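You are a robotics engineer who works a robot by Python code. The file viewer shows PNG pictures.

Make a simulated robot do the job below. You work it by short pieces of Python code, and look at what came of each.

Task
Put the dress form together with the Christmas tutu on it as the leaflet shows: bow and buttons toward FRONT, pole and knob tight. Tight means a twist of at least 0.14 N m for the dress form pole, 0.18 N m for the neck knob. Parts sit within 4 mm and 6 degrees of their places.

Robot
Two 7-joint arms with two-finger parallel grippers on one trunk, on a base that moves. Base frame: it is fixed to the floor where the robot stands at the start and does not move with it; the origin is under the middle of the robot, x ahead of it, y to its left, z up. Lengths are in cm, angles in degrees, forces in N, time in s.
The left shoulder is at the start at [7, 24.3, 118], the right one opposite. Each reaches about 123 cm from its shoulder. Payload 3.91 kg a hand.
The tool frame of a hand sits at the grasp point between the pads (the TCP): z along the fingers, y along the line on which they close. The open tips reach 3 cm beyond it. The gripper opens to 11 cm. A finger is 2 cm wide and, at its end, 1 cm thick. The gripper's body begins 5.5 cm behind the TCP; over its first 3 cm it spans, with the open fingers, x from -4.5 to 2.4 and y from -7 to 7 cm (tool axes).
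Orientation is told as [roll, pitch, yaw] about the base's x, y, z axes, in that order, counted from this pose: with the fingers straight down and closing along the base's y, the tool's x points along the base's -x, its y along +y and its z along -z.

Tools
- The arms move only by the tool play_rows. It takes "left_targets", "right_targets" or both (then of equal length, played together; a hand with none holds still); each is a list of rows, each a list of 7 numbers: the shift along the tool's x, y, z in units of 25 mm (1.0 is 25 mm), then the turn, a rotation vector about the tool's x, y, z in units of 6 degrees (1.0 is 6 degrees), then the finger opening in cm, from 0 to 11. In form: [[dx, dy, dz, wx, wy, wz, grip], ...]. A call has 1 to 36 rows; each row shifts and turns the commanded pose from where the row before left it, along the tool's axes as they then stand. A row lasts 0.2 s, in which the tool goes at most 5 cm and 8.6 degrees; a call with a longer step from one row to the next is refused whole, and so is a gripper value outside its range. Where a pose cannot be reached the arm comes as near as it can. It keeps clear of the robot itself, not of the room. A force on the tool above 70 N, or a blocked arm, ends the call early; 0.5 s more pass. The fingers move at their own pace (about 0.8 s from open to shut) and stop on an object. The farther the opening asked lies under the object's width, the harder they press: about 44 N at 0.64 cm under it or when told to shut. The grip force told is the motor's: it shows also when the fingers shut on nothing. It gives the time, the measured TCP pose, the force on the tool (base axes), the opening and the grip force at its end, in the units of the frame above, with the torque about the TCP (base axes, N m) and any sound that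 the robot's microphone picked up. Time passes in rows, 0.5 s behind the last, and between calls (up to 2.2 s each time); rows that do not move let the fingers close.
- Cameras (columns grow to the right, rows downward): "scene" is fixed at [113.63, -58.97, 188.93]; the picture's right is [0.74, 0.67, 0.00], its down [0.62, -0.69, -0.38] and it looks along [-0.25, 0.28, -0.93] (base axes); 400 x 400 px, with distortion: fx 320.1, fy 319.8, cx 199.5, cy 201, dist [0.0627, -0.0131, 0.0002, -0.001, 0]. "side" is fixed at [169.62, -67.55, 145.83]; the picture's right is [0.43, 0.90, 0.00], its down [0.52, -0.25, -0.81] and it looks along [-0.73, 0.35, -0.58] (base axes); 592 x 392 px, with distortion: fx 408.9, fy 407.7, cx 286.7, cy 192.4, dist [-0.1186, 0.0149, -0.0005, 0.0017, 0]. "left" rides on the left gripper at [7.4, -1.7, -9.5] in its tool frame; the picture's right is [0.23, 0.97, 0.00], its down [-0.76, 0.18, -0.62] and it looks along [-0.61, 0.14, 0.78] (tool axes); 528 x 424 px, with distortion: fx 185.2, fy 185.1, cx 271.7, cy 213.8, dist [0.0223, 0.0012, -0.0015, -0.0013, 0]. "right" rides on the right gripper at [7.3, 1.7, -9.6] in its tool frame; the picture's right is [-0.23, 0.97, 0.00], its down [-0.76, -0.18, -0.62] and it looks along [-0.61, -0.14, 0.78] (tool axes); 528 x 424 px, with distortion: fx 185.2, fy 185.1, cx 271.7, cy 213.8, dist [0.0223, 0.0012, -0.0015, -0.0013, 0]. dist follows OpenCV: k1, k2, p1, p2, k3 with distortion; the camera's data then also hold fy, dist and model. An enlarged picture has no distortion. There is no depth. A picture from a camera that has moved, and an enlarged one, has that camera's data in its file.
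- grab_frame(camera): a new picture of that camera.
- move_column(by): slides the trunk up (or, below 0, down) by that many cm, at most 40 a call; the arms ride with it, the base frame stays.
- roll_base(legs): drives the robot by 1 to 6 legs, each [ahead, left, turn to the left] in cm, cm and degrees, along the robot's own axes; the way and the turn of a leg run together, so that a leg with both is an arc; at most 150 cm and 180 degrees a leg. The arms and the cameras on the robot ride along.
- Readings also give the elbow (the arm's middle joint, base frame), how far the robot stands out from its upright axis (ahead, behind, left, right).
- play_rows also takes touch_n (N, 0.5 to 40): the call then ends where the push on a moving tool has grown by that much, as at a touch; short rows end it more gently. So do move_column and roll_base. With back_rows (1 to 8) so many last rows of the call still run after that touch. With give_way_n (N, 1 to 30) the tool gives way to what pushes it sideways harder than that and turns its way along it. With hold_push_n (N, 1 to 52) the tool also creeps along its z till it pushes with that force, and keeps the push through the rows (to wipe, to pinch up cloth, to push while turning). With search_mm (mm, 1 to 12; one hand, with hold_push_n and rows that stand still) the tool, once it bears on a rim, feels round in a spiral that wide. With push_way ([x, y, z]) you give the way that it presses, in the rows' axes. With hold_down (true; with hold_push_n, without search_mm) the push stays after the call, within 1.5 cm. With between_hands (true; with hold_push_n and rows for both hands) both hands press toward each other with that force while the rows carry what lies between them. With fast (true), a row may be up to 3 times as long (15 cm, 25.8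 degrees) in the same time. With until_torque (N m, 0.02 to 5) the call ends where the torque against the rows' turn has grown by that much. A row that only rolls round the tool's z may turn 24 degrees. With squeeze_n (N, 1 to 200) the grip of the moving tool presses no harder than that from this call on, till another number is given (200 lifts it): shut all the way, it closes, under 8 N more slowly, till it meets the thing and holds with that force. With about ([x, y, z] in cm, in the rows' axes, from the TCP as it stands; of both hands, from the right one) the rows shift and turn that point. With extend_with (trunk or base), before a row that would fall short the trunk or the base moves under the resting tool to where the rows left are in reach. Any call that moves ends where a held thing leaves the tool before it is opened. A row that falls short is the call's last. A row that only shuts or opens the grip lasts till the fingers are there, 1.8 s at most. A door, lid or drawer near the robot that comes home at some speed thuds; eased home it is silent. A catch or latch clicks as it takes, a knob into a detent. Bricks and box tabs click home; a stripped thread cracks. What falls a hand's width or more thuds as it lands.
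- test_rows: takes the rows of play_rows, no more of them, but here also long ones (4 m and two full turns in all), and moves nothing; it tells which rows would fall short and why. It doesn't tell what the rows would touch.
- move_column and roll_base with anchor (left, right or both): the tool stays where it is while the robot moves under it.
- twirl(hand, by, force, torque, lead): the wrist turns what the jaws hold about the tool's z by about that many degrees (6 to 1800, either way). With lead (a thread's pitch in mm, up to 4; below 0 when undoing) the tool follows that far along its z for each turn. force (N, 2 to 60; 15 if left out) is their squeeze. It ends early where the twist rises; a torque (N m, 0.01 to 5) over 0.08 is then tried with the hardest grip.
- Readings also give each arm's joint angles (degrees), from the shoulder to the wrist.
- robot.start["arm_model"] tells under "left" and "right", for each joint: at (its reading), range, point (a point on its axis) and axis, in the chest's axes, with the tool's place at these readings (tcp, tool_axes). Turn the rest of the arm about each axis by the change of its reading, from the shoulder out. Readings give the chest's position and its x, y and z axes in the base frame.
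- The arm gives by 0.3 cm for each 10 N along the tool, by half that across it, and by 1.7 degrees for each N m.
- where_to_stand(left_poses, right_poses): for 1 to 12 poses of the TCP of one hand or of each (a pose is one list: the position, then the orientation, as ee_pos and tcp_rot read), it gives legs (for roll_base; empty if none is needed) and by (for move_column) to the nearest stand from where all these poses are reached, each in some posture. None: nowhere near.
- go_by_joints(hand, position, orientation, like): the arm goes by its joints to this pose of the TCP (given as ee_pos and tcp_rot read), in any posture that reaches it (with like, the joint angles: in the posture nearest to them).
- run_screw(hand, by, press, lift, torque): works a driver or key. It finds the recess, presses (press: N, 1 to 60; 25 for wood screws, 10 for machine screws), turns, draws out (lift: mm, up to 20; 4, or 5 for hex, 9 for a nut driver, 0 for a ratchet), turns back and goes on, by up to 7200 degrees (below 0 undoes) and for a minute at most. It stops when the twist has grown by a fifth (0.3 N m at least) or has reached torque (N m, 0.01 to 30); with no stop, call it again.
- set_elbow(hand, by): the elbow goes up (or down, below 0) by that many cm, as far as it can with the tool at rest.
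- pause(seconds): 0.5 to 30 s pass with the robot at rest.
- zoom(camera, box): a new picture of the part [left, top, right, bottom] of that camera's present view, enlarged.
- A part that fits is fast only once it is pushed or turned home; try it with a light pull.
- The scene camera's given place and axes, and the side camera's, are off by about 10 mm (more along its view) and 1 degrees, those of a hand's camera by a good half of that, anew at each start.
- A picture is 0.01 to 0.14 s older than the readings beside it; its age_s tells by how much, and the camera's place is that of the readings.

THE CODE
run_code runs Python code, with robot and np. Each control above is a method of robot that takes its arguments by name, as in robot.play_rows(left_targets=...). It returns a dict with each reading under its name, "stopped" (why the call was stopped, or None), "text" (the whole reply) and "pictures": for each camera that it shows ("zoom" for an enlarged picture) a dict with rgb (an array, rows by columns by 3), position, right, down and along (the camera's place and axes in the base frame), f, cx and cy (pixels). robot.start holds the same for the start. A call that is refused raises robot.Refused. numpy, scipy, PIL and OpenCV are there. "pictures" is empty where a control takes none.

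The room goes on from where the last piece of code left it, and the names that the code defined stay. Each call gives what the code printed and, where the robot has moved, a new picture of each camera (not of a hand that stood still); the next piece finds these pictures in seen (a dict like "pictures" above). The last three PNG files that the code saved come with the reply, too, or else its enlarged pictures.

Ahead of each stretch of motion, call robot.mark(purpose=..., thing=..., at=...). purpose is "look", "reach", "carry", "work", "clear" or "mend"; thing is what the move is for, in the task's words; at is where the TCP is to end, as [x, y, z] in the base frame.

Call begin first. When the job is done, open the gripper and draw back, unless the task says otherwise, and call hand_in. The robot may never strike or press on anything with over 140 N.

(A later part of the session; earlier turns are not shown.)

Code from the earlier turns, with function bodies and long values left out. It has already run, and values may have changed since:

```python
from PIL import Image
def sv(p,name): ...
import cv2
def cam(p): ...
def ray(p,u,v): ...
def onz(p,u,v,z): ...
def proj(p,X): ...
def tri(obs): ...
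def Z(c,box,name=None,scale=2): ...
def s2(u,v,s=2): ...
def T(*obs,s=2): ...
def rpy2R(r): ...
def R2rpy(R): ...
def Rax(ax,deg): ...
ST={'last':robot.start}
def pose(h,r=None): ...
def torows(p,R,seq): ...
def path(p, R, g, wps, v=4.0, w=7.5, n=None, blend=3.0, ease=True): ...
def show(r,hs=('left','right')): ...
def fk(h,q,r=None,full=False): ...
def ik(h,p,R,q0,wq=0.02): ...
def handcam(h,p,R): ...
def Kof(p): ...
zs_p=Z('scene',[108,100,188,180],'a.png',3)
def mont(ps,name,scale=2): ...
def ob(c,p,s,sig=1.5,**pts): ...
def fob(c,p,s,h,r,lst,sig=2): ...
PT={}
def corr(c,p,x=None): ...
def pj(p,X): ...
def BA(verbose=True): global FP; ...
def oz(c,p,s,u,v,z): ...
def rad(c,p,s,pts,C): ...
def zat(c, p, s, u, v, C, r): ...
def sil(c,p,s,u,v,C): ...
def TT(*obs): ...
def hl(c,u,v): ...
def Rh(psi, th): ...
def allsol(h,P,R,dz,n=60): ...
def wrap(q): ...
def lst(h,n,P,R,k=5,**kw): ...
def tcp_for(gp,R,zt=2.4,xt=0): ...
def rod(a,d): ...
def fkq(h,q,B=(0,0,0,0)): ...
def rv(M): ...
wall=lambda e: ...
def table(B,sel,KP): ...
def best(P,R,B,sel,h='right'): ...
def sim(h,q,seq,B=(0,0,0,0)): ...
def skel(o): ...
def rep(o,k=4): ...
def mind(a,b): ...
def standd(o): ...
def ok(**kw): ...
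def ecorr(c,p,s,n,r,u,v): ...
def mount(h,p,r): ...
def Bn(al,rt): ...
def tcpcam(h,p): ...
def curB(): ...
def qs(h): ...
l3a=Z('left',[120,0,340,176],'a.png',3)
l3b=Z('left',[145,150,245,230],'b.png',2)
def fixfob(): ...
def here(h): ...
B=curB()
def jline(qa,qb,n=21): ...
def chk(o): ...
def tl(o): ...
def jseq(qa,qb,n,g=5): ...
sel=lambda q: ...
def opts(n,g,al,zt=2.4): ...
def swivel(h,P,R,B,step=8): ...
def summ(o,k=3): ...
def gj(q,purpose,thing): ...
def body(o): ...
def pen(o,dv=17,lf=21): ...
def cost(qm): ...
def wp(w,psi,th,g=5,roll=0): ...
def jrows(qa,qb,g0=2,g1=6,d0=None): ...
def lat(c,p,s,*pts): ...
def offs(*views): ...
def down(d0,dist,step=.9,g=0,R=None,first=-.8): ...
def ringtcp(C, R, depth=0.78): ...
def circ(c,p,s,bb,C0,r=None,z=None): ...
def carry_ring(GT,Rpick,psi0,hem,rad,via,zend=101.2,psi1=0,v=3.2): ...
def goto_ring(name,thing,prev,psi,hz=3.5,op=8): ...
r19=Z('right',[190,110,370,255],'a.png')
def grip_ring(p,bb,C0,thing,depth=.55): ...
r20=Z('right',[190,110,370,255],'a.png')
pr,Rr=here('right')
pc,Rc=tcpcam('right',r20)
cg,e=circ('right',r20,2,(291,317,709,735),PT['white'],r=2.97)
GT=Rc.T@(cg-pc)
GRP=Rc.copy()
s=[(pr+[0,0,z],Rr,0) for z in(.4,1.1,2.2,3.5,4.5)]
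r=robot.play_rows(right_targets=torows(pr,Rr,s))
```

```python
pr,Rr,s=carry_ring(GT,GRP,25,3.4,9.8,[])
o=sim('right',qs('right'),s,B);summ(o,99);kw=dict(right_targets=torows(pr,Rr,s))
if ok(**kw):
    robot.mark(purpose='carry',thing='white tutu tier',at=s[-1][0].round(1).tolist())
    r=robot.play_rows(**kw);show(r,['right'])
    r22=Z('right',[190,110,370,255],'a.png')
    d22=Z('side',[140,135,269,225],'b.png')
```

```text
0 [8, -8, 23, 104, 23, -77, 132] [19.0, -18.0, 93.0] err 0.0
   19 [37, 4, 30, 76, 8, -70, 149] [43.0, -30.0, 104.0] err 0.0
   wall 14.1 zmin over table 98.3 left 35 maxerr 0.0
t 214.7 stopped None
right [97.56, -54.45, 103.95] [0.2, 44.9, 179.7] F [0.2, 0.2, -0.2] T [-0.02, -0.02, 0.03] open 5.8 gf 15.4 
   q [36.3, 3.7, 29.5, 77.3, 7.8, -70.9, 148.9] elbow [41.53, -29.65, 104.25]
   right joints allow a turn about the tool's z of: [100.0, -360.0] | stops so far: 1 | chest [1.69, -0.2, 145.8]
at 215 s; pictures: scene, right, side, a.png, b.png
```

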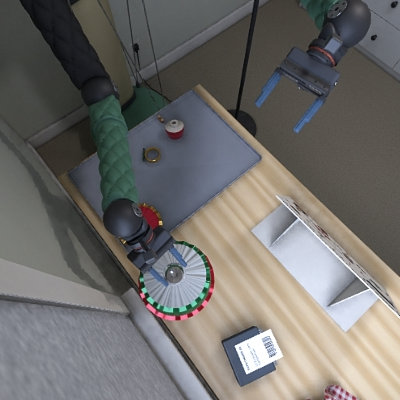

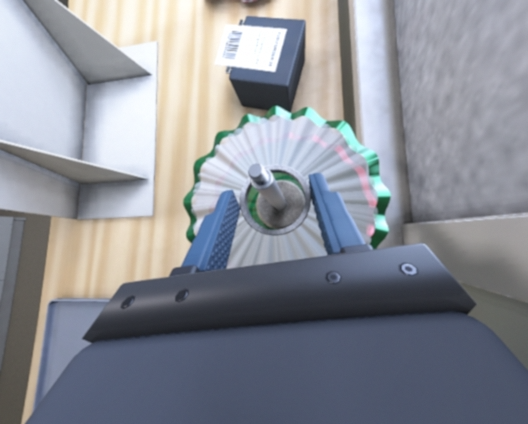

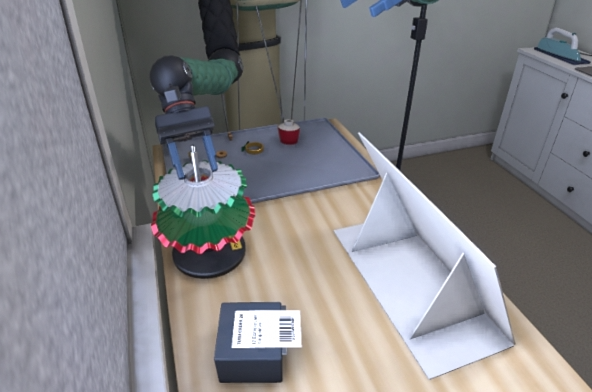

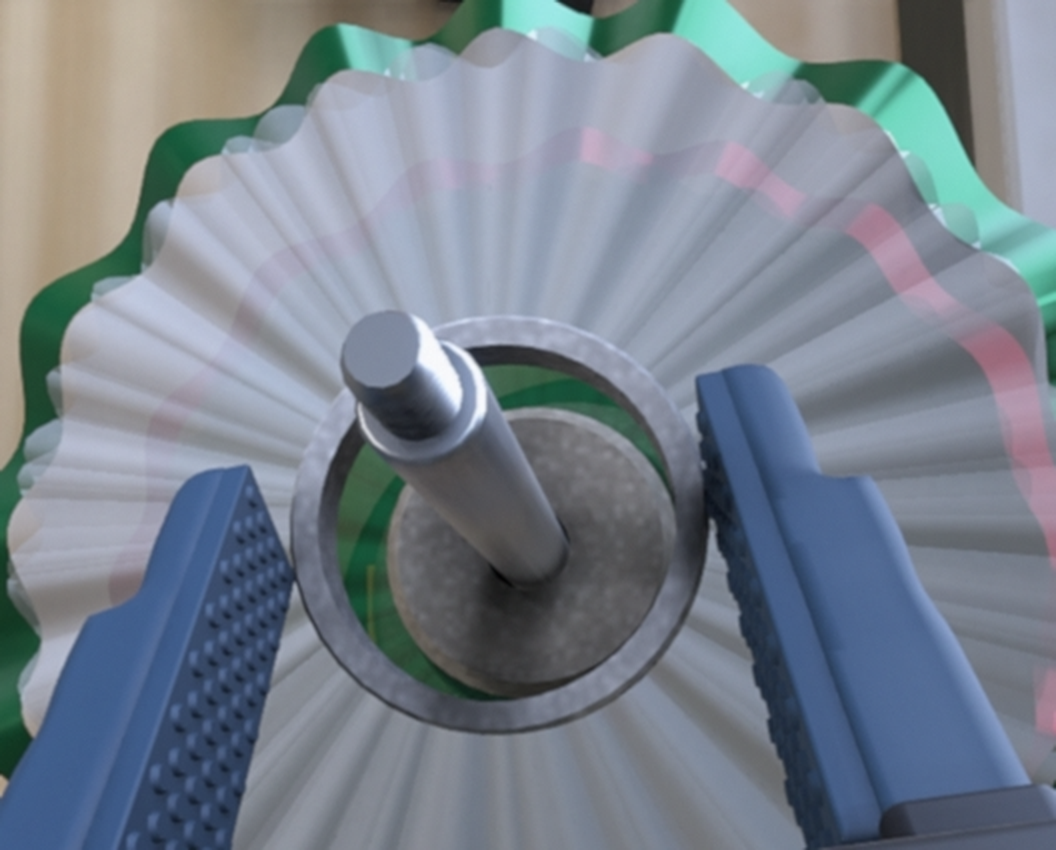

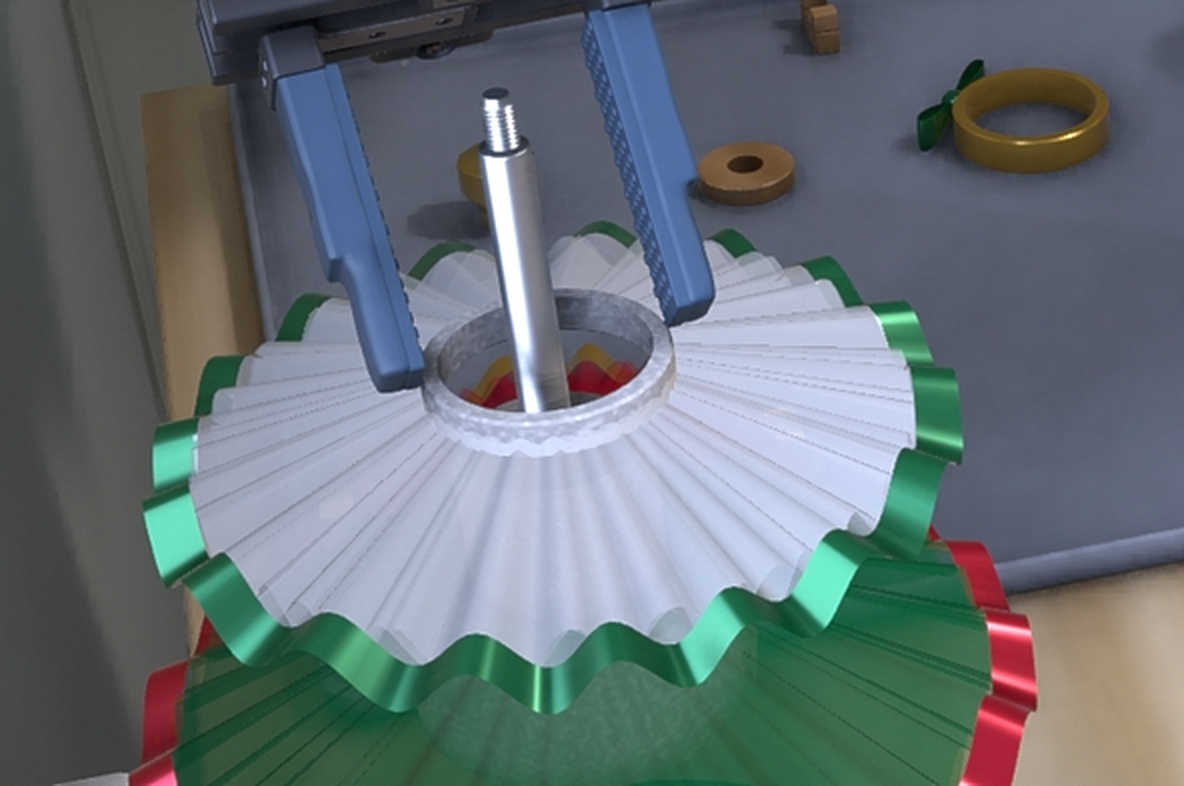

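```python
cg,e=circ('right',r22,2,(291,316,709,735),[99.3,-54.5,101.2],r=2.97)
hp,e=circ('right',r22,2,(398,415,666,684),[99.3,-54.5,99],z=98.98);print(cg,hp,e,circ('right',r22,2,(342,310,421,389),[99.3,-54.5,108.4],z=108.4))
d=(hp[:2]-cg[:2]);print(d)
robot.mark(purpose='carry',thing='white tutu tier',at=[97.7,-54.6,99.1])
r=robot.play_rows(right_targets=down(d*.85,cg[2]-96.5+.7,.6,first=-.4),touch_n=3.5);show(r,['right'])
r23=Z('right',[190,110,370,255],'a.png')
d23=Z('side',[140,150,269,240],'b.png')
```

```text
[ 99.337 -54.432 101.262] [ 99.285 -54.66    2.172] 0.6 (array([ 99.302, -54.658,   0.309]), np.float64(0.0))
[-0.052 -0.228]
t 217.6 stopped stopped in row 10 (right hand): the force on the tool changed by as much as was asked; the commanded pose now lies on the row's line, as far along as the tool got
right [97.5, -54.61, 99.04] [0.1, 44.9, 179.6] F [-0.3, 0.6, 1.7] T [0.04, -0.02, 0.05] open 5.8 gf 15.8 
   q [34.9, 3.9, 29.9, 73.6, 9.1, -66.3, 147.5] elbow [40.54, -29.88, 103.57]
   right joints allow a turn about the tool's z of: [100.0, -360.0] | stops so far: 1 | stopped in row 10 (right hand): the force on the tool changed by as much as was asked; the commanded pose now lies on the row's line, as far along as the tool got | chest [1.64, -0.28, 145.76]
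at 218 s; pictures: scene, right, side, a.png, b.png
```

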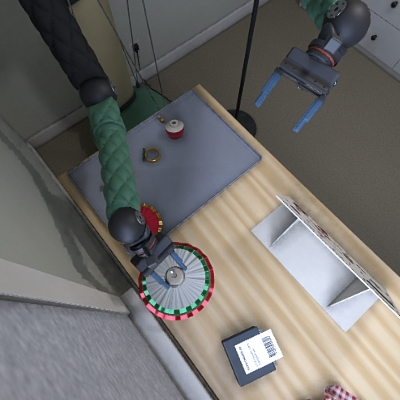

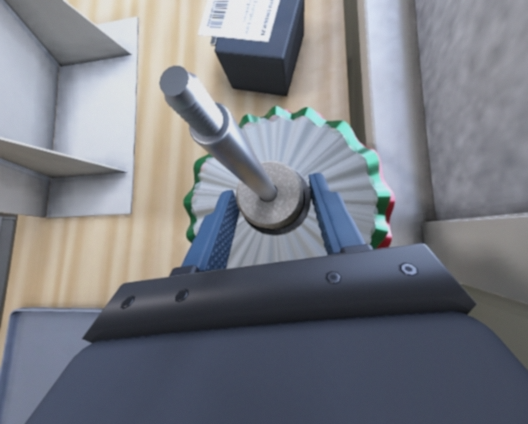

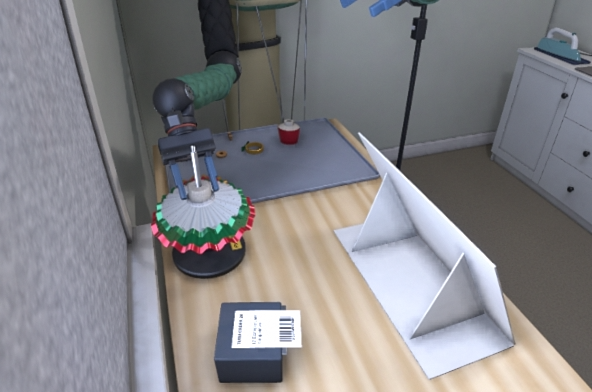

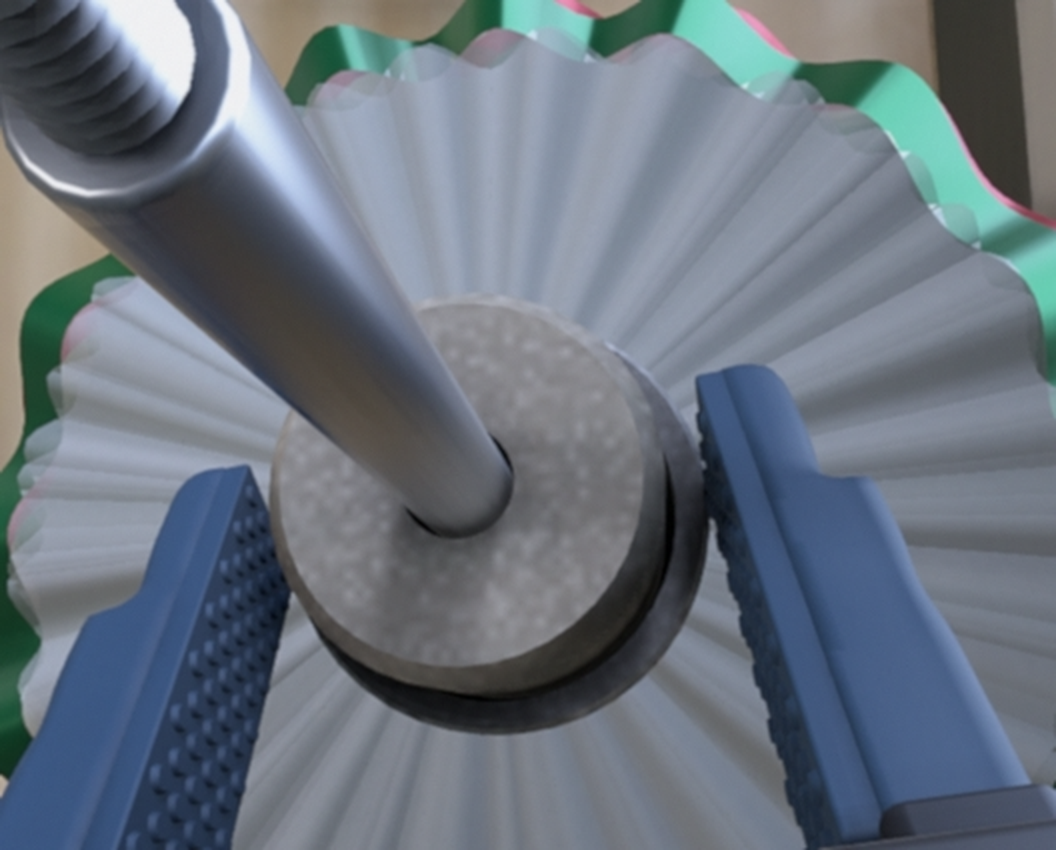

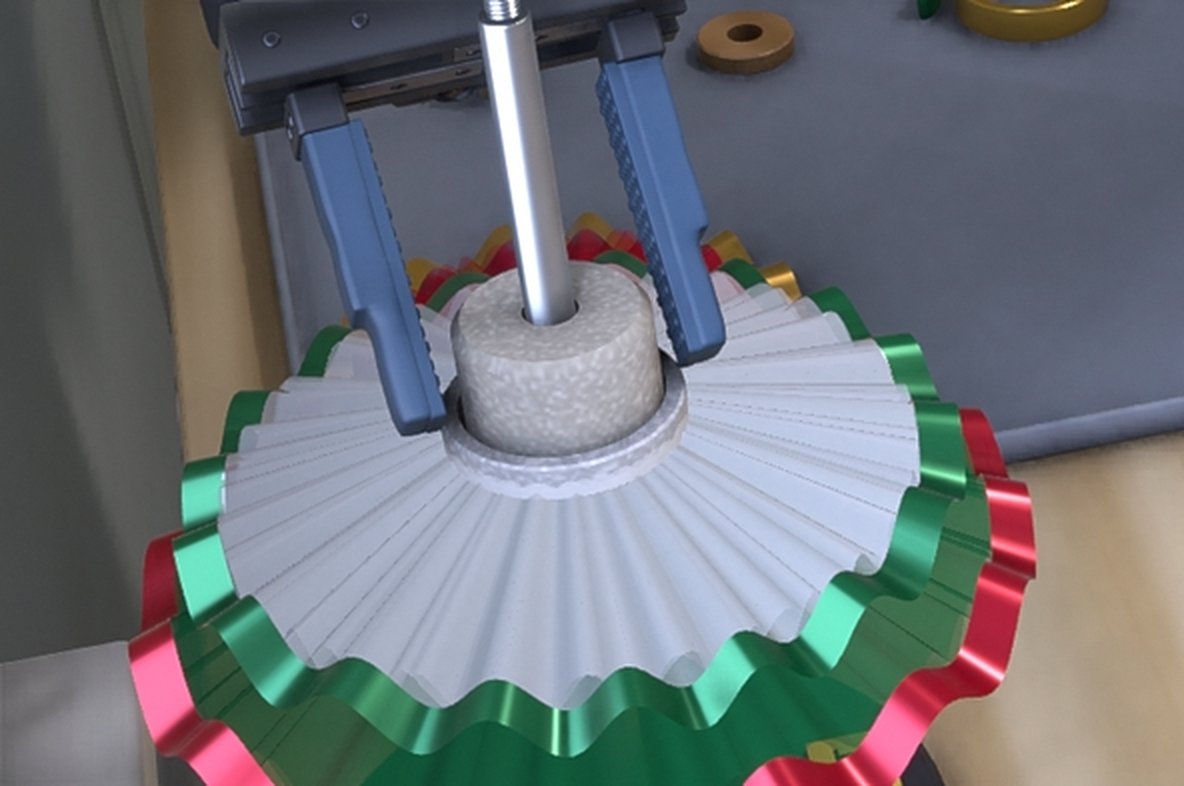

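```python
goto_ring('red','red tutu tier','white tutu tier',5)
r24=Z('right',[190,110,370,255],'a.png')
```

```text
0 [35, 4, 30, 74, 9, -67, 148] [41.0, -30.0, 103.0] err 0.0
   9 [10, -3, 34, 98, 21, -69, 138] [20.0, -23.0, 93.0] err 0.0
   wall 13.8 zmin over table 95.4 left 46 maxerr 0.0
t 220.8 stopped None
right [73.96, -49.8, 87.84] [0.3, 45.0, -174.7] F [0.4, -0.2, 0.3] T [0.04, -0.01, -0.02] open 7.99 gf 0.1 
   q [9.8, -3.8, 33.9, 98.7, 20.7, -69.5, 137.7] elbow [19.27, -22.75, 92.98]
   right joints allow a turn about the tool's z of: [20.0, -360.0] | stops so far: 1 | chest [1.5, -0.2, 145.8]
at 221 s; pictures: scene, right, side, a.png
```

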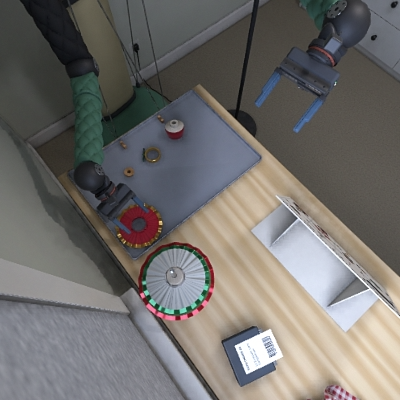

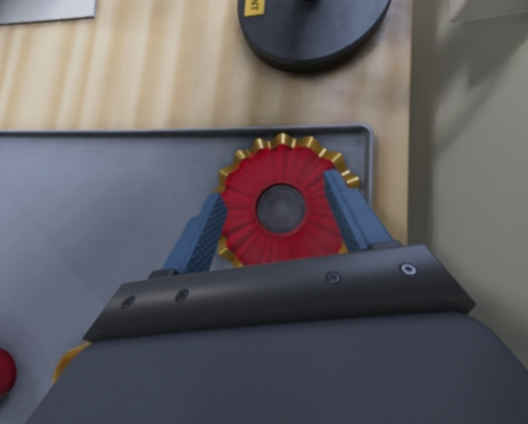

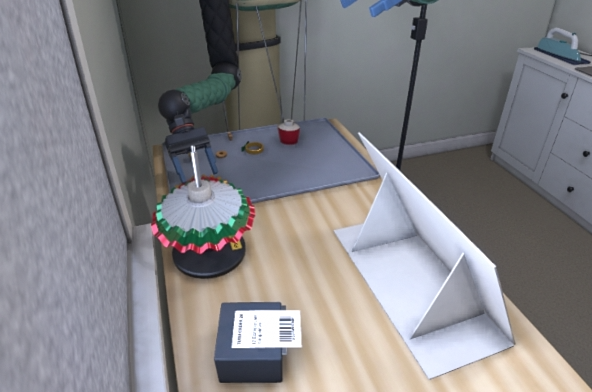

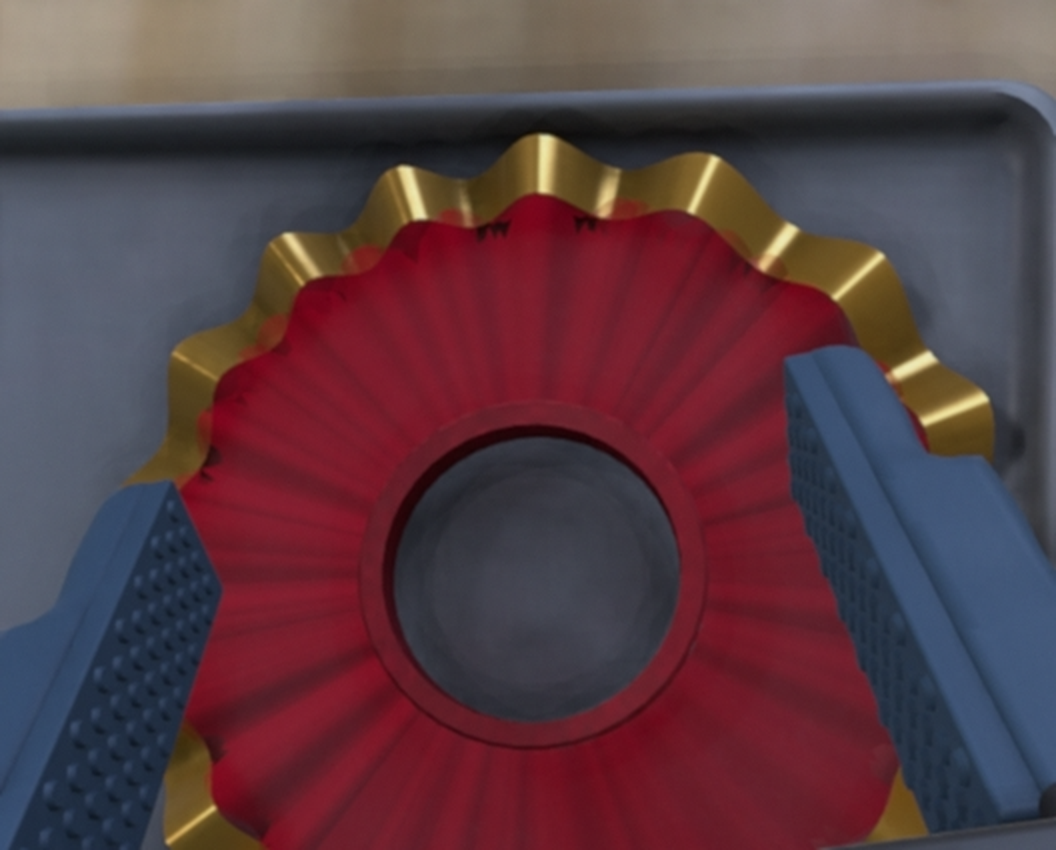

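```python
grip_ring(r24,(359,391,708,741),PT['red'],'red tutu tier')
r25=Z('right',[190,110,370,255],'a.png')
pr,Rr=here('right');pc,Rc=tcpcam('right',r25);GRP=Rc.copy()
s=[(pr+[0,0,z],Rr,0) for z in(.4,1.1,2.2,3.5,4.5)]
robot.mark(purpose='carry',thing='red tutu tier',at=(pr+[0,0,4.5]).round(1).tolist())
if 5.7<ST['last']['right_opening']<6:
    r=robot.play_rows(right_targets=torows(pr,Rr,s));show(r,['right'])
    r26=Z('right',[190,110,370,255],'b.png')
```

```text
[ 75.703 -49.639  82.111] 0.6 [ 0.12343406 -0.07965616 -3.61617974]
t 223.0 stopped stopped in row 5 (right hand): the force on the tool changed by as much as was asked; the commanded pose now lies on the row's line, as far along as the tool got
right [74.21, -49.8, 84.72] [0.3, 45.0, -174.5] F [0.8, 0.4, 1.9] T [0.13, -0.01, -0.03] open 6.79 gf 0.2 
   q [9.3, -3.6, 33.9, 95.4, 21.7, -66.1, 136.2] elbow [18.6, -22.82, 92.86]
   right joints allow a turn about the tool's z of: [20.0, -360.0] | stops so far: 1 | stopped in row 5 (right hand): the force on the tool changed by as much as was asked; the commanded pose now lies on the row's line, as far along as the tool got | chest [1.51, -0.2, 145.83]
t 224.2 stopped None
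right [74.11, -49.73, 84.75] [-0.2, 44.9, -174.9] F [-0.3, 0.0, 1.9] T [-0.03, -0.02, 0.09] open 5.78 gf 15.6 
   q [9.3, -3.6, 34.0, 95.3, 21.8, -66.3, 136.3] elbow [18.88, -22.91, 92.95]
   right joints allow a turn about the tool's z of: [20.0, -360.0] | stops so far: 1 | chest [1.3, -0.03, 145.73]
t 225.7 stopped None
right [74.32, -49.9, 89.21] [-0.2, 44.9, -174.9] F [0.7, -0.1, 0.7] T [0.0, -0.01, 0.01] open 5.78 gf 15.6 
   q [10.4, -3.7, 34.1, 99.6, 20.4, -71.1, 138.2] elbow [19.87, -23.14, 93.14]
   right joints allow a turn about the tool's z of: [20.0, -360.0] | stops so far: 1 | chest [1.41, -0.22, 145.89]
at 226 s; pictures: scene, right, side, a.png, b.png
```

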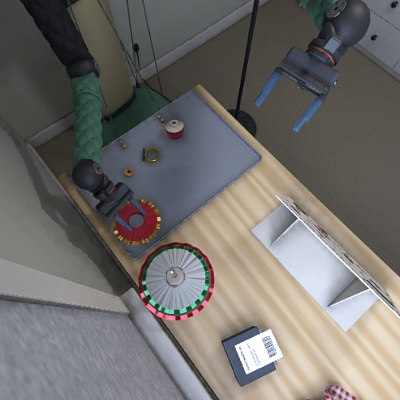

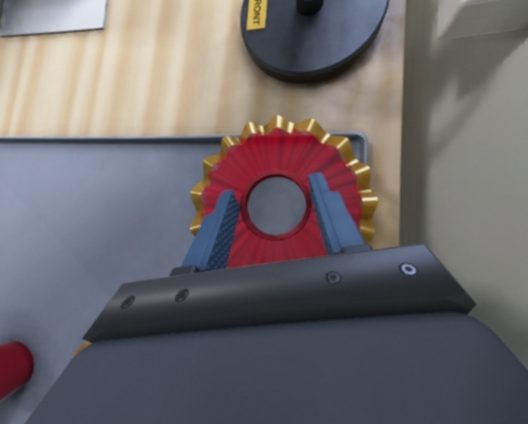

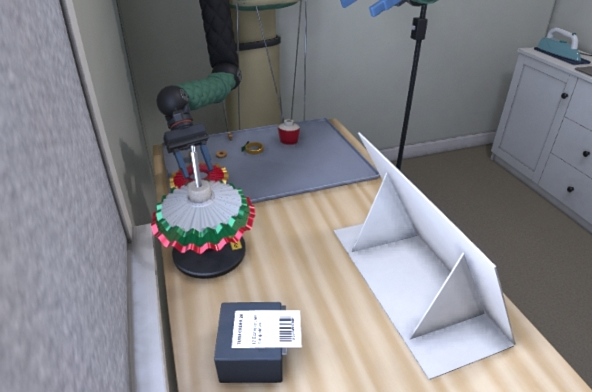

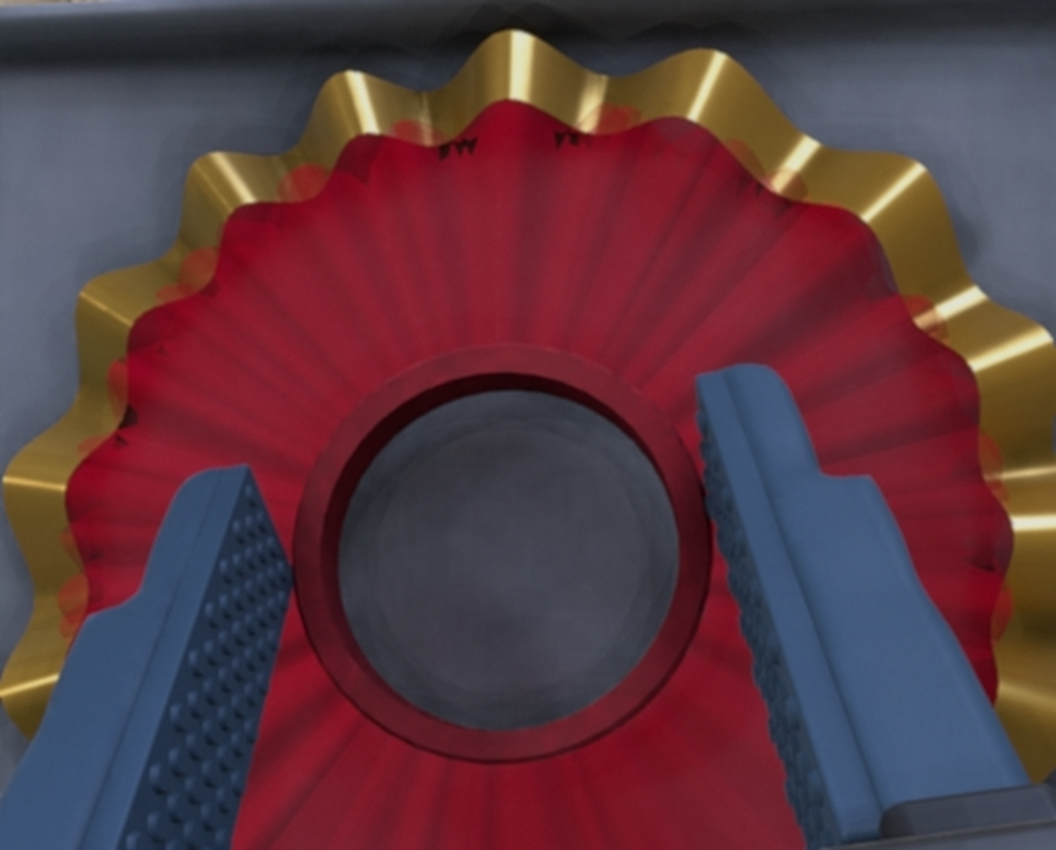

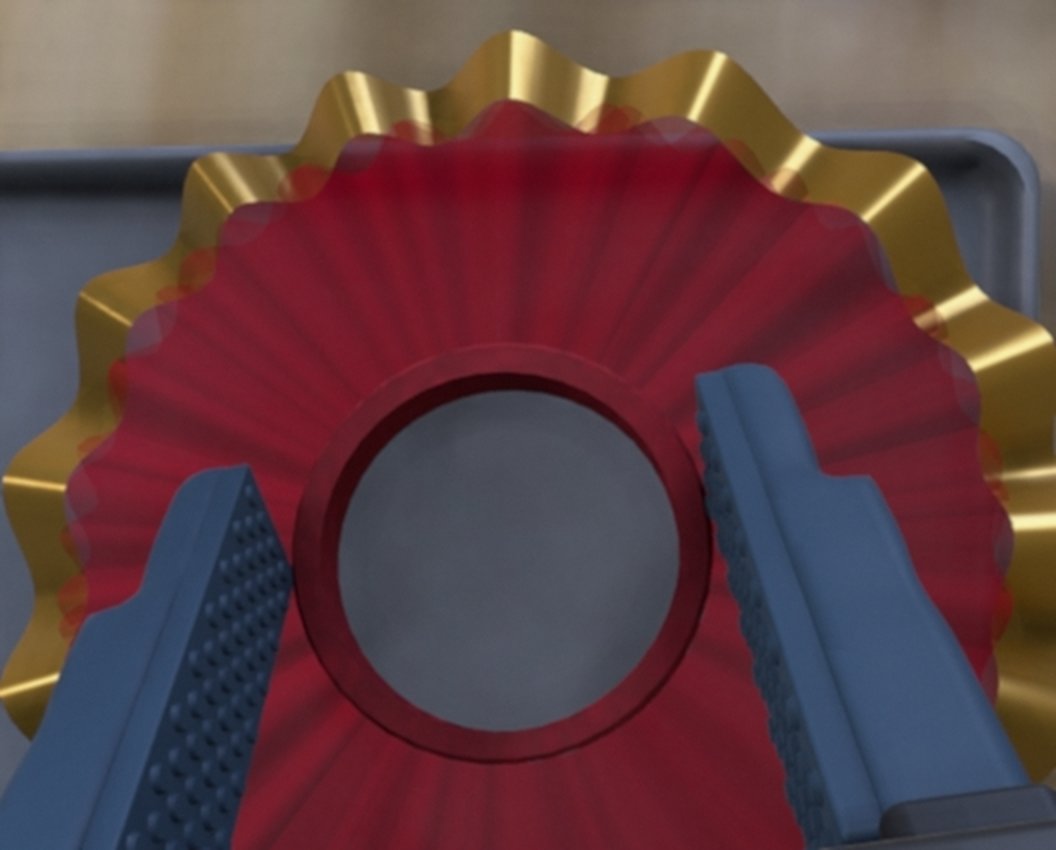

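```python
pc,Rc=tcpcam('right',r26);cg,e=circ('right',r26,2,(294,344,712,764),PT['red']+[0,0,4.5],r=2.97);GT=Rc.T@(cg-pc);print(GT)
pr,Rr,s=carry_ring(GT,Rh(5.2,45),5.2,1.9,8.2,[[77.5,-50,99]])
print([(a+b@GT).round().tolist() for a,b,_ in s[::2]])
o=sim('right',qs('right'),s,B);summ(o,99);kw=dict(right_targets=torows(pr,Rr,s))
if ok(**kw):
    robot.mark(purpose='carry',thing='red tutu tier',at=s[-1][0].round(1).tolist())
    r=robot.play_rows(**kw);show(r,['right'])
    r27=Z('right',[190,110,370,255],'a.png')
```

```text
[-1.04457428 -0.02973649  2.84436578]
[[76.0, -50.0, 87.0], [76.0, -50.0, 92.0], [78.0, -50.0, 98.0], [81.0, -51.0, 103.0], [85.0, -52.0, 108.0], [89.0, -52.0, 112.0], [95.0, -54.0, 112.0], [99.0, -55.0, 110.0], [99.0, -55.0, 104.0], [99.0, -55.0, 101.0]]
   0 [11, -4, 34, 100, 20, -72, 139] [21.0, -23.0, 93.0] err 0.0
   18 [37, 5, 29, 75, 9, -70, 149] [43.0, -30.0, 104.0] err 0.0
   wall 14.0 zmin over table 97.3 left 41 maxerr 0.0
t 229.9 stopped None
right [97.88, -54.32, 104.1] [0.7, 45.2, -179.6] F [-0.2, -0.2, -0.4] T [0.01, 0.0, -0.05] open 5.78 gf 15.3 
   q [36.4, 4.0, 29.1, 76.8, 8.2, -70.5, 148.6] elbow [41.37, -29.68, 104.55]
   right joints allow a turn about the tool's z of: [100.0, -360.0] | stops so far: 1 | chest [1.76, -0.28, 145.89]
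at 230 s; pictures: scene, right, side, a.png
```

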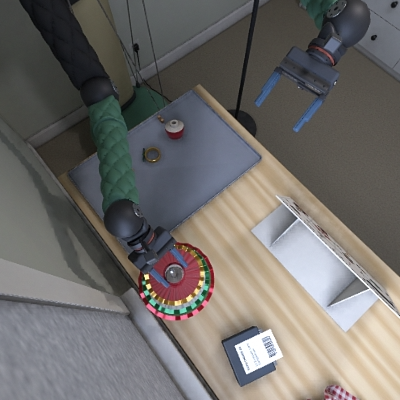

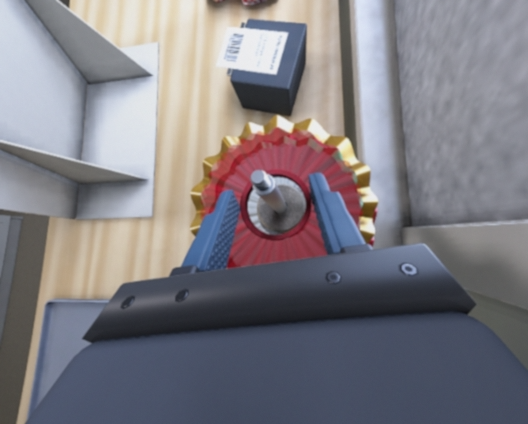

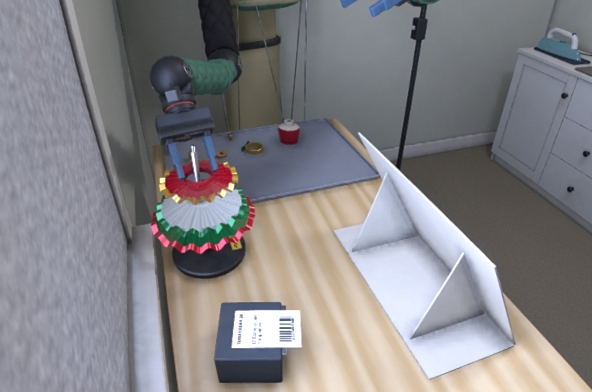

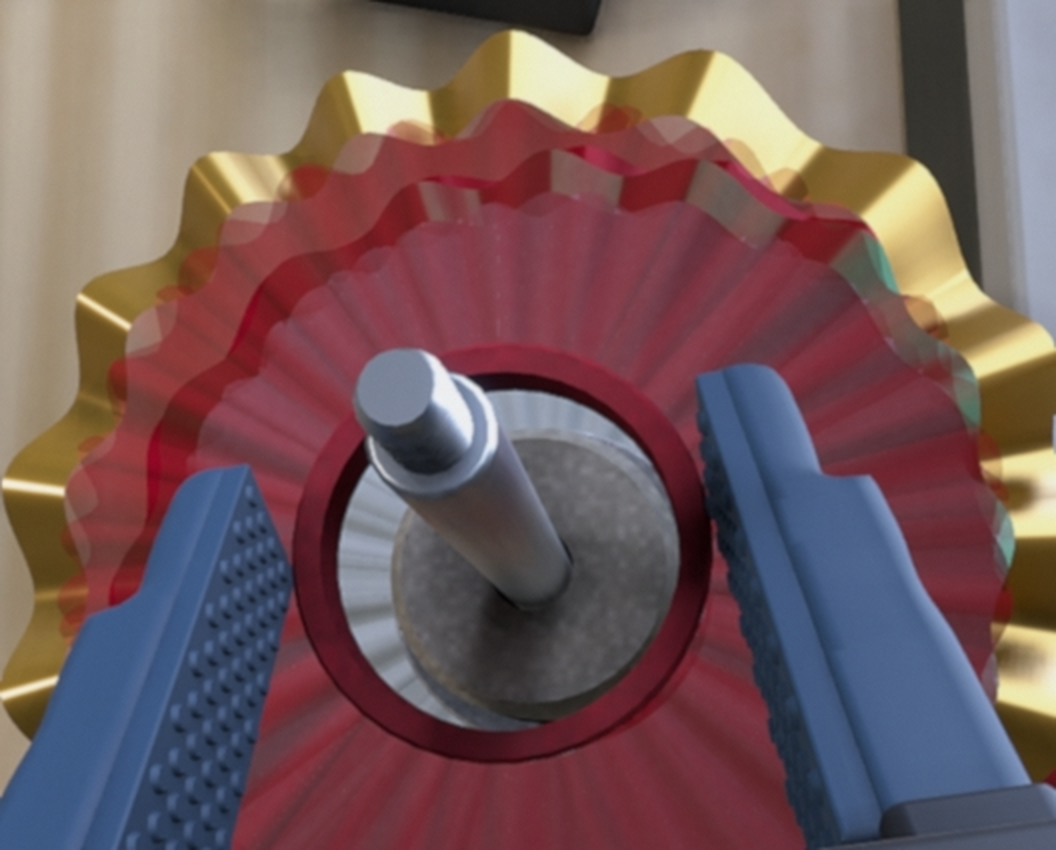

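```python
cg,e=circ('right',r27,2,(294,344,712,764),[99.3,-54.5,101.2],r=2.97)
hp,e=circ('right',r27,2,(403,438,670,705),[99.3,-54.5,99],z=98.98);print(cg,hp,e,circ('right',r27,2,(356,349,434,427),[99.3,-54.5,108.4],z=108.4))
d=(hp[:2]-cg[:2]);print(d)
robot.mark(purpose='carry',thing='red tutu tier',at=[97.9,-54.6,100.1])
r=robot.play_rows(right_targets=down(d*.9,cg[2]-97.5+.7,.6,first=-.4),touch_n=3.5);show(r,['right'])
r28=Z('right',[190,110,370,255],'a.png')
d28=Z('side',[140,150,269,240],'b.png')
```

```text
[ 99.228 -54.288 101.351] [ 99.241 -54.558   2.169] 0.3 (array([ 99.294, -54.533,   0.308]), np.float64(0.0))
[ 0.013 -0.27 ]
t 232.3 stopped stopped in row 8 (right hand): the force on the tool changed by as much as was asked; the commanded pose now lies on the row's line, as far along as the tool got
right [97.73, -54.75, 100.03] [0.5, 45.2, -179.5] F [1.2, 0.4, 0.3] T [0.07, -0.05, 0.01] open 5.78 gf 16.3 
   q [35.1, 4.2, 29.6, 74.1, 9.5, -66.9, 147.4] elbow [40.57, -30.28, 103.73]
   right joints allow a turn about the tool's z of: [100.0, -360.0] | stops so far: 1 | stopped in row 8 (right hand): the force on the tool changed by as much as was asked; the commanded pose now lies on the row's line, as far along as the tool got | chest [1.8, -0.11, 145.73]
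at 232 s; pictures: scene, right, side, a.png, b.png
```

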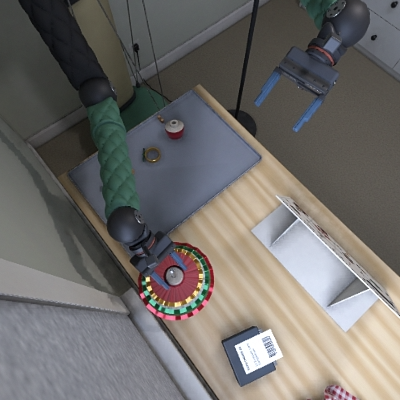

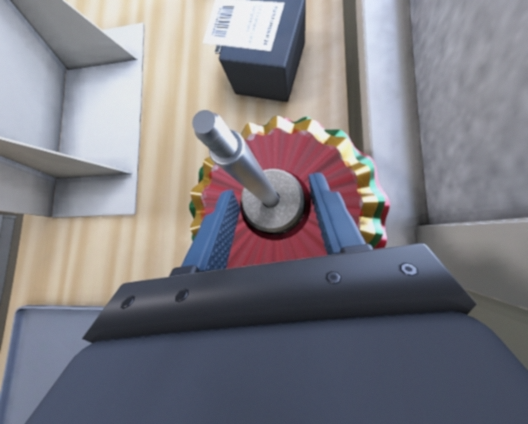

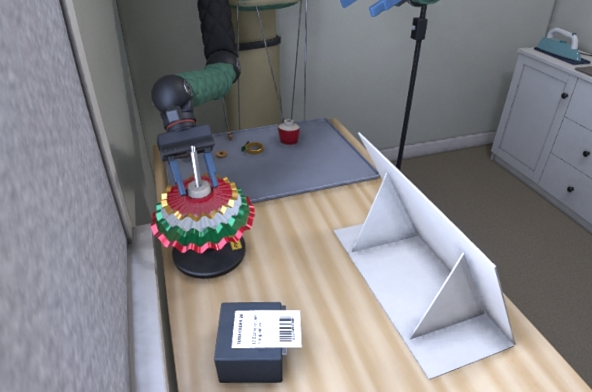

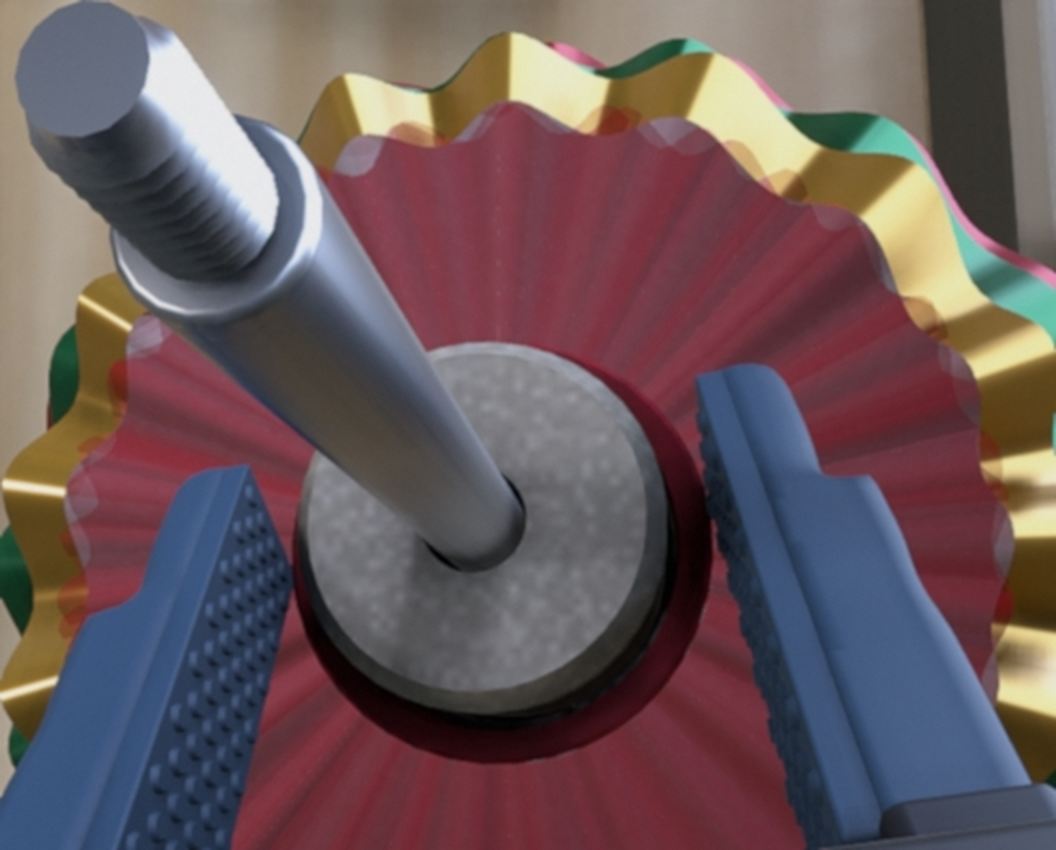

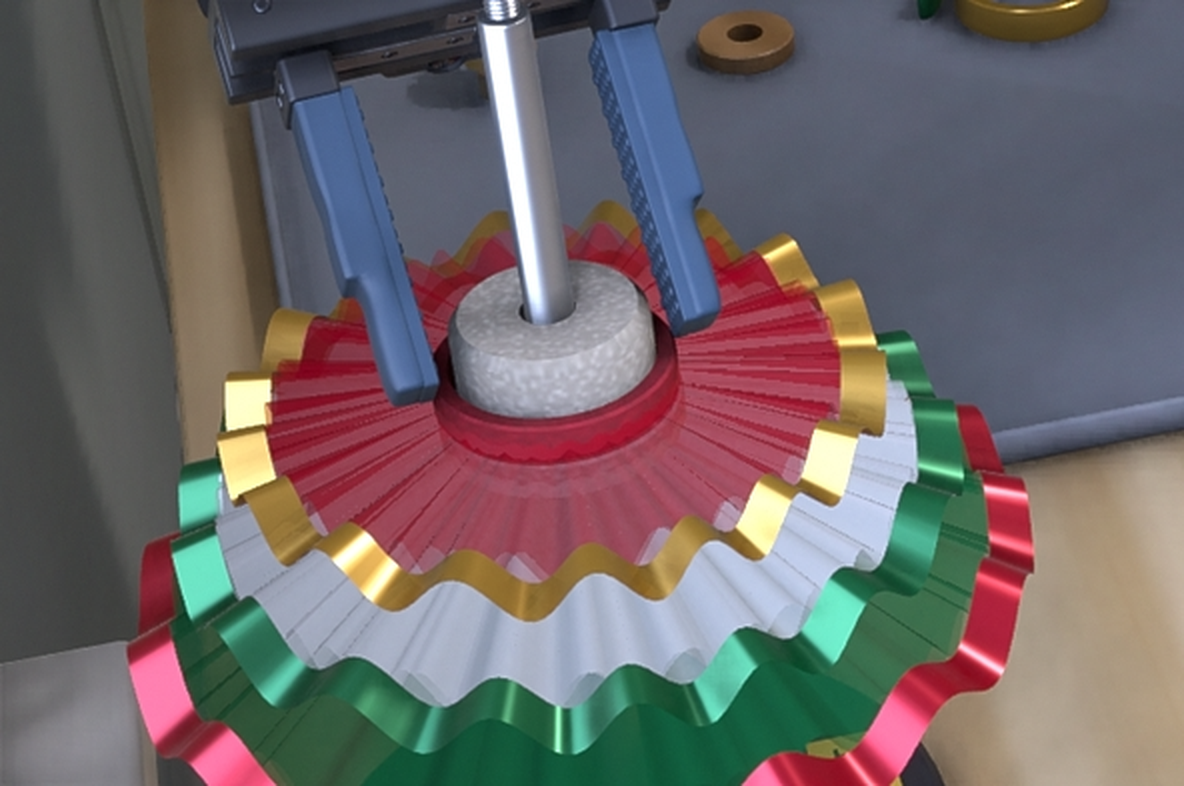

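```python
ang=lambda v:float(np.degrees(np.arctan2(v[1],v[0])))
cb,e=circ('left',l3a,3,(94,219,583,802),PT['belt'],z=PT['belt'][2]);print(cb,e,PT['belt'])
for c,p,s_,a,b,k in[('left',l3a,3,(335,72),(690,556),(532,335)),('scene',zs_p,3,(534,717),(530,915),(533,817))]:
    A,Bb,K=[oz(c,p,s_,*x,PT['belt'][2]-.05) for x in(a,b,k)];print(c,'wings',ang(A-Bb)+90,ang(A-Bb)-90,'mid',ang((A+Bb)/2-PT['belt']),'knot',ang(K-PT['belt']),np.linalg.norm(A-Bb))
f=(PT['Ti']+PT['To']+PT['Fi']+PT['Fo'])/4;print('front',ang(PT['Fo']+PT['Fi']-PT['To']-PT['Ti'])+90,ang(f-PT['base']))
# bust: ellipse of the shoulder line
pts=[oz('scene',zs_p,3,*x,85.65) for x in[(855,395),(862,432),(890,462),(935,480),(985,484),(1040,477),(1090,453),(1122,415),(1134,370),(1122,333),(1090,305),(1045,293),(915,310),(880,335),(860,368)]]
E=cv2.fitEllipse(np.array(pts)[:,:2].astype(np.float32));print('scene',E,PT['bust'])
pts=[oz('left',l3b,2,*x,85.65) for x in[(112,708),(104,640),(118,575),(165,505),(250,455),(365,437),(480,461),(570,515),(635,597),(664,668)]]
print('left',cv2.fitEllipse(np.array(pts)[:,:2].astype(np.float32)))
sb=Z('scene',[140,105,207,172],'a.png',3)
```

```text
[ 59.189 -27.299   2.925] 1.8 [ 59.2033505  -27.17465265  81.63589363]
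left wings 42.246413391417796 -137.7535866085822 mid -136.72919423835296 knot -137.38125706905757 5.217505177406115
scene wings 225.23541295903811 45.235412959038115 mid -135.38888660860945 knot -134.48159942112002 5.622243779745421
front 82.22095636789456 82.29350315370687
scene ((58.690303802490234, -14.407283782958984), (5.761054039001465, 7.072813987731934), 143.65806579589844) [ 58.81239315 -14.55017399  87.9942644 ]
left ((58.900943756103516, -14.281956672668457), (5.822595119476318, 7.319934844970703), 151.9737548828125)
at 232 s; pictures: a.png
```

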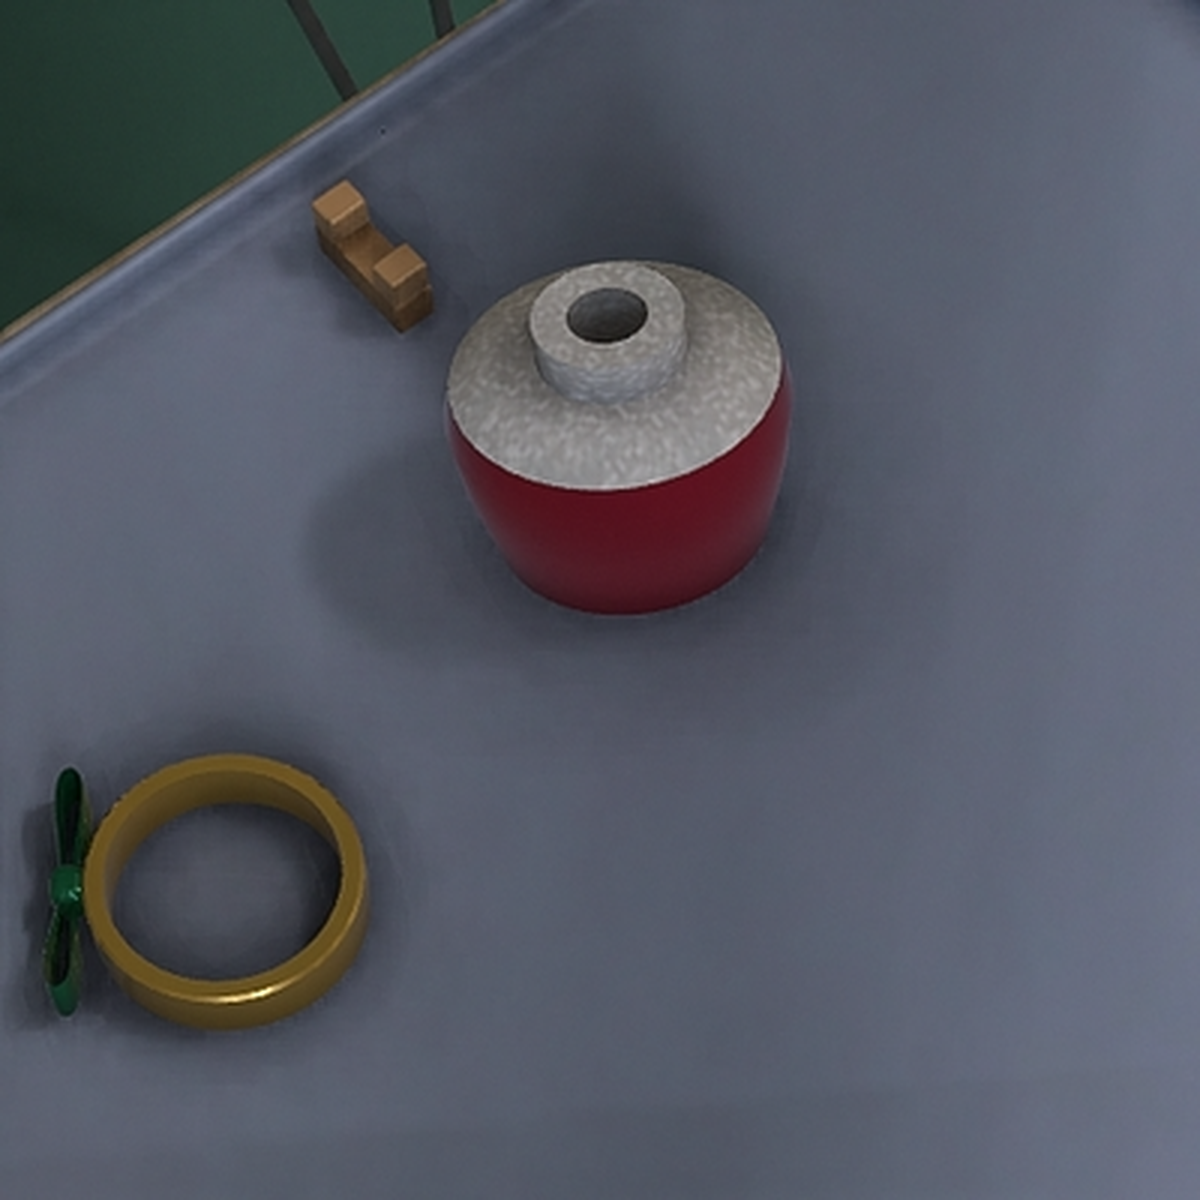

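```python
import inspect
print(pose('right'),qs('right'))
```

```text
(array([ 97.73, -54.75, 100.03]), array([[ 0.70460738,  0.00253434,  0.70959285],
       [ 0.00614902, -0.99997788, -0.00253434],
       [ 0.70957074,  0.00614902, -0.70460738]])) [35.1, 4.2, 29.6, 74.1, 9.5, -66.9, 147.4]
at 232 s; pictures: none, as the robot has not moved
```

```python
print(PT)
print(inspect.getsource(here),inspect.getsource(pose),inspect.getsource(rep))
for c in ['scene','side','left','right']:
    p=robot.grab_frame(camera=c)['pictures'][c]
    Image.fromarray(np.asarray(p['rgb']).astype(np.uint8)).resize((p['rgb'].shape[1]*2,p['rgb'].shape[0]*2),Image.LANCZOS).save(f'g_{c}.png')
    if c=='scene': 
        print(proj(corr(c,cam(p)),np.array([[59.2,-27.2,81.6],[58.8,-14.5,88],[57.8,-38.1,81.2],[56.7,-46.9,83.5]])))
    if c=='side':
        print(proj(corr(c,cam(p)),np.array([[59.2,-27.2,81.6],[58.8,-14.5,88],[57.8,-38.1,81.2],[56.7,-46.9,83.5]])))
    if c=='left':
        print(proj(corr(c,cam(p)),np.array([[59.2,-27.2,81.6],[58.8,-14.5,88],[57.8,-38.1,81.2],[56.7,-46.9,83.5]])))
import os;print(os.getcwd())
```

```text
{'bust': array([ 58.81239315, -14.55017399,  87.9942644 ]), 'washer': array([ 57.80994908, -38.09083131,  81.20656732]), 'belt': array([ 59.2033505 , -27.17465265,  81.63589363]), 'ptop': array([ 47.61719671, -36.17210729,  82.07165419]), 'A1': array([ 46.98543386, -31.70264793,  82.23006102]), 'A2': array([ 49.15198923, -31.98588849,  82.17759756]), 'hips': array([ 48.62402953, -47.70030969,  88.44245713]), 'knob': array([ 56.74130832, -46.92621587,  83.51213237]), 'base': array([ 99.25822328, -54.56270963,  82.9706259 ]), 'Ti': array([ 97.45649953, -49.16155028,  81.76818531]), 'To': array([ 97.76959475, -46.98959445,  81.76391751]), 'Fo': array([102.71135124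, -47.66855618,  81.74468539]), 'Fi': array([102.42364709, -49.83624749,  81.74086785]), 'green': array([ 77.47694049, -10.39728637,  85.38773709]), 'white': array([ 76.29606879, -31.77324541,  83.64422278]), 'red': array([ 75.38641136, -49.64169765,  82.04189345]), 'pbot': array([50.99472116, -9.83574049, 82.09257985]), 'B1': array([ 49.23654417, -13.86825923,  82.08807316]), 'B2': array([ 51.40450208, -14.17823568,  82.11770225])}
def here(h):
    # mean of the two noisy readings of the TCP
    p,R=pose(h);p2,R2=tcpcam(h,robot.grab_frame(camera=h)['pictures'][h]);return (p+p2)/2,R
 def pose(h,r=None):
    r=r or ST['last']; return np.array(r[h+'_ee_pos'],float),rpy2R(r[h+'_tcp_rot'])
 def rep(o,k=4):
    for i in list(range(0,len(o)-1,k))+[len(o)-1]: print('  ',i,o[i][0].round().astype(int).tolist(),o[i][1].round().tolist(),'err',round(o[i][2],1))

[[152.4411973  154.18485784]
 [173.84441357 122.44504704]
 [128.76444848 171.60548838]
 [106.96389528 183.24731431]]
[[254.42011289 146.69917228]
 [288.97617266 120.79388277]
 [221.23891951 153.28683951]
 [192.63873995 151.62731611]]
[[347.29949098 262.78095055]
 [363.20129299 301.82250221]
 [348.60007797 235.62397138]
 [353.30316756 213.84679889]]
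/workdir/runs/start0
at 232 s; pictures: g_side.png, g_left.png, g_right.png
```

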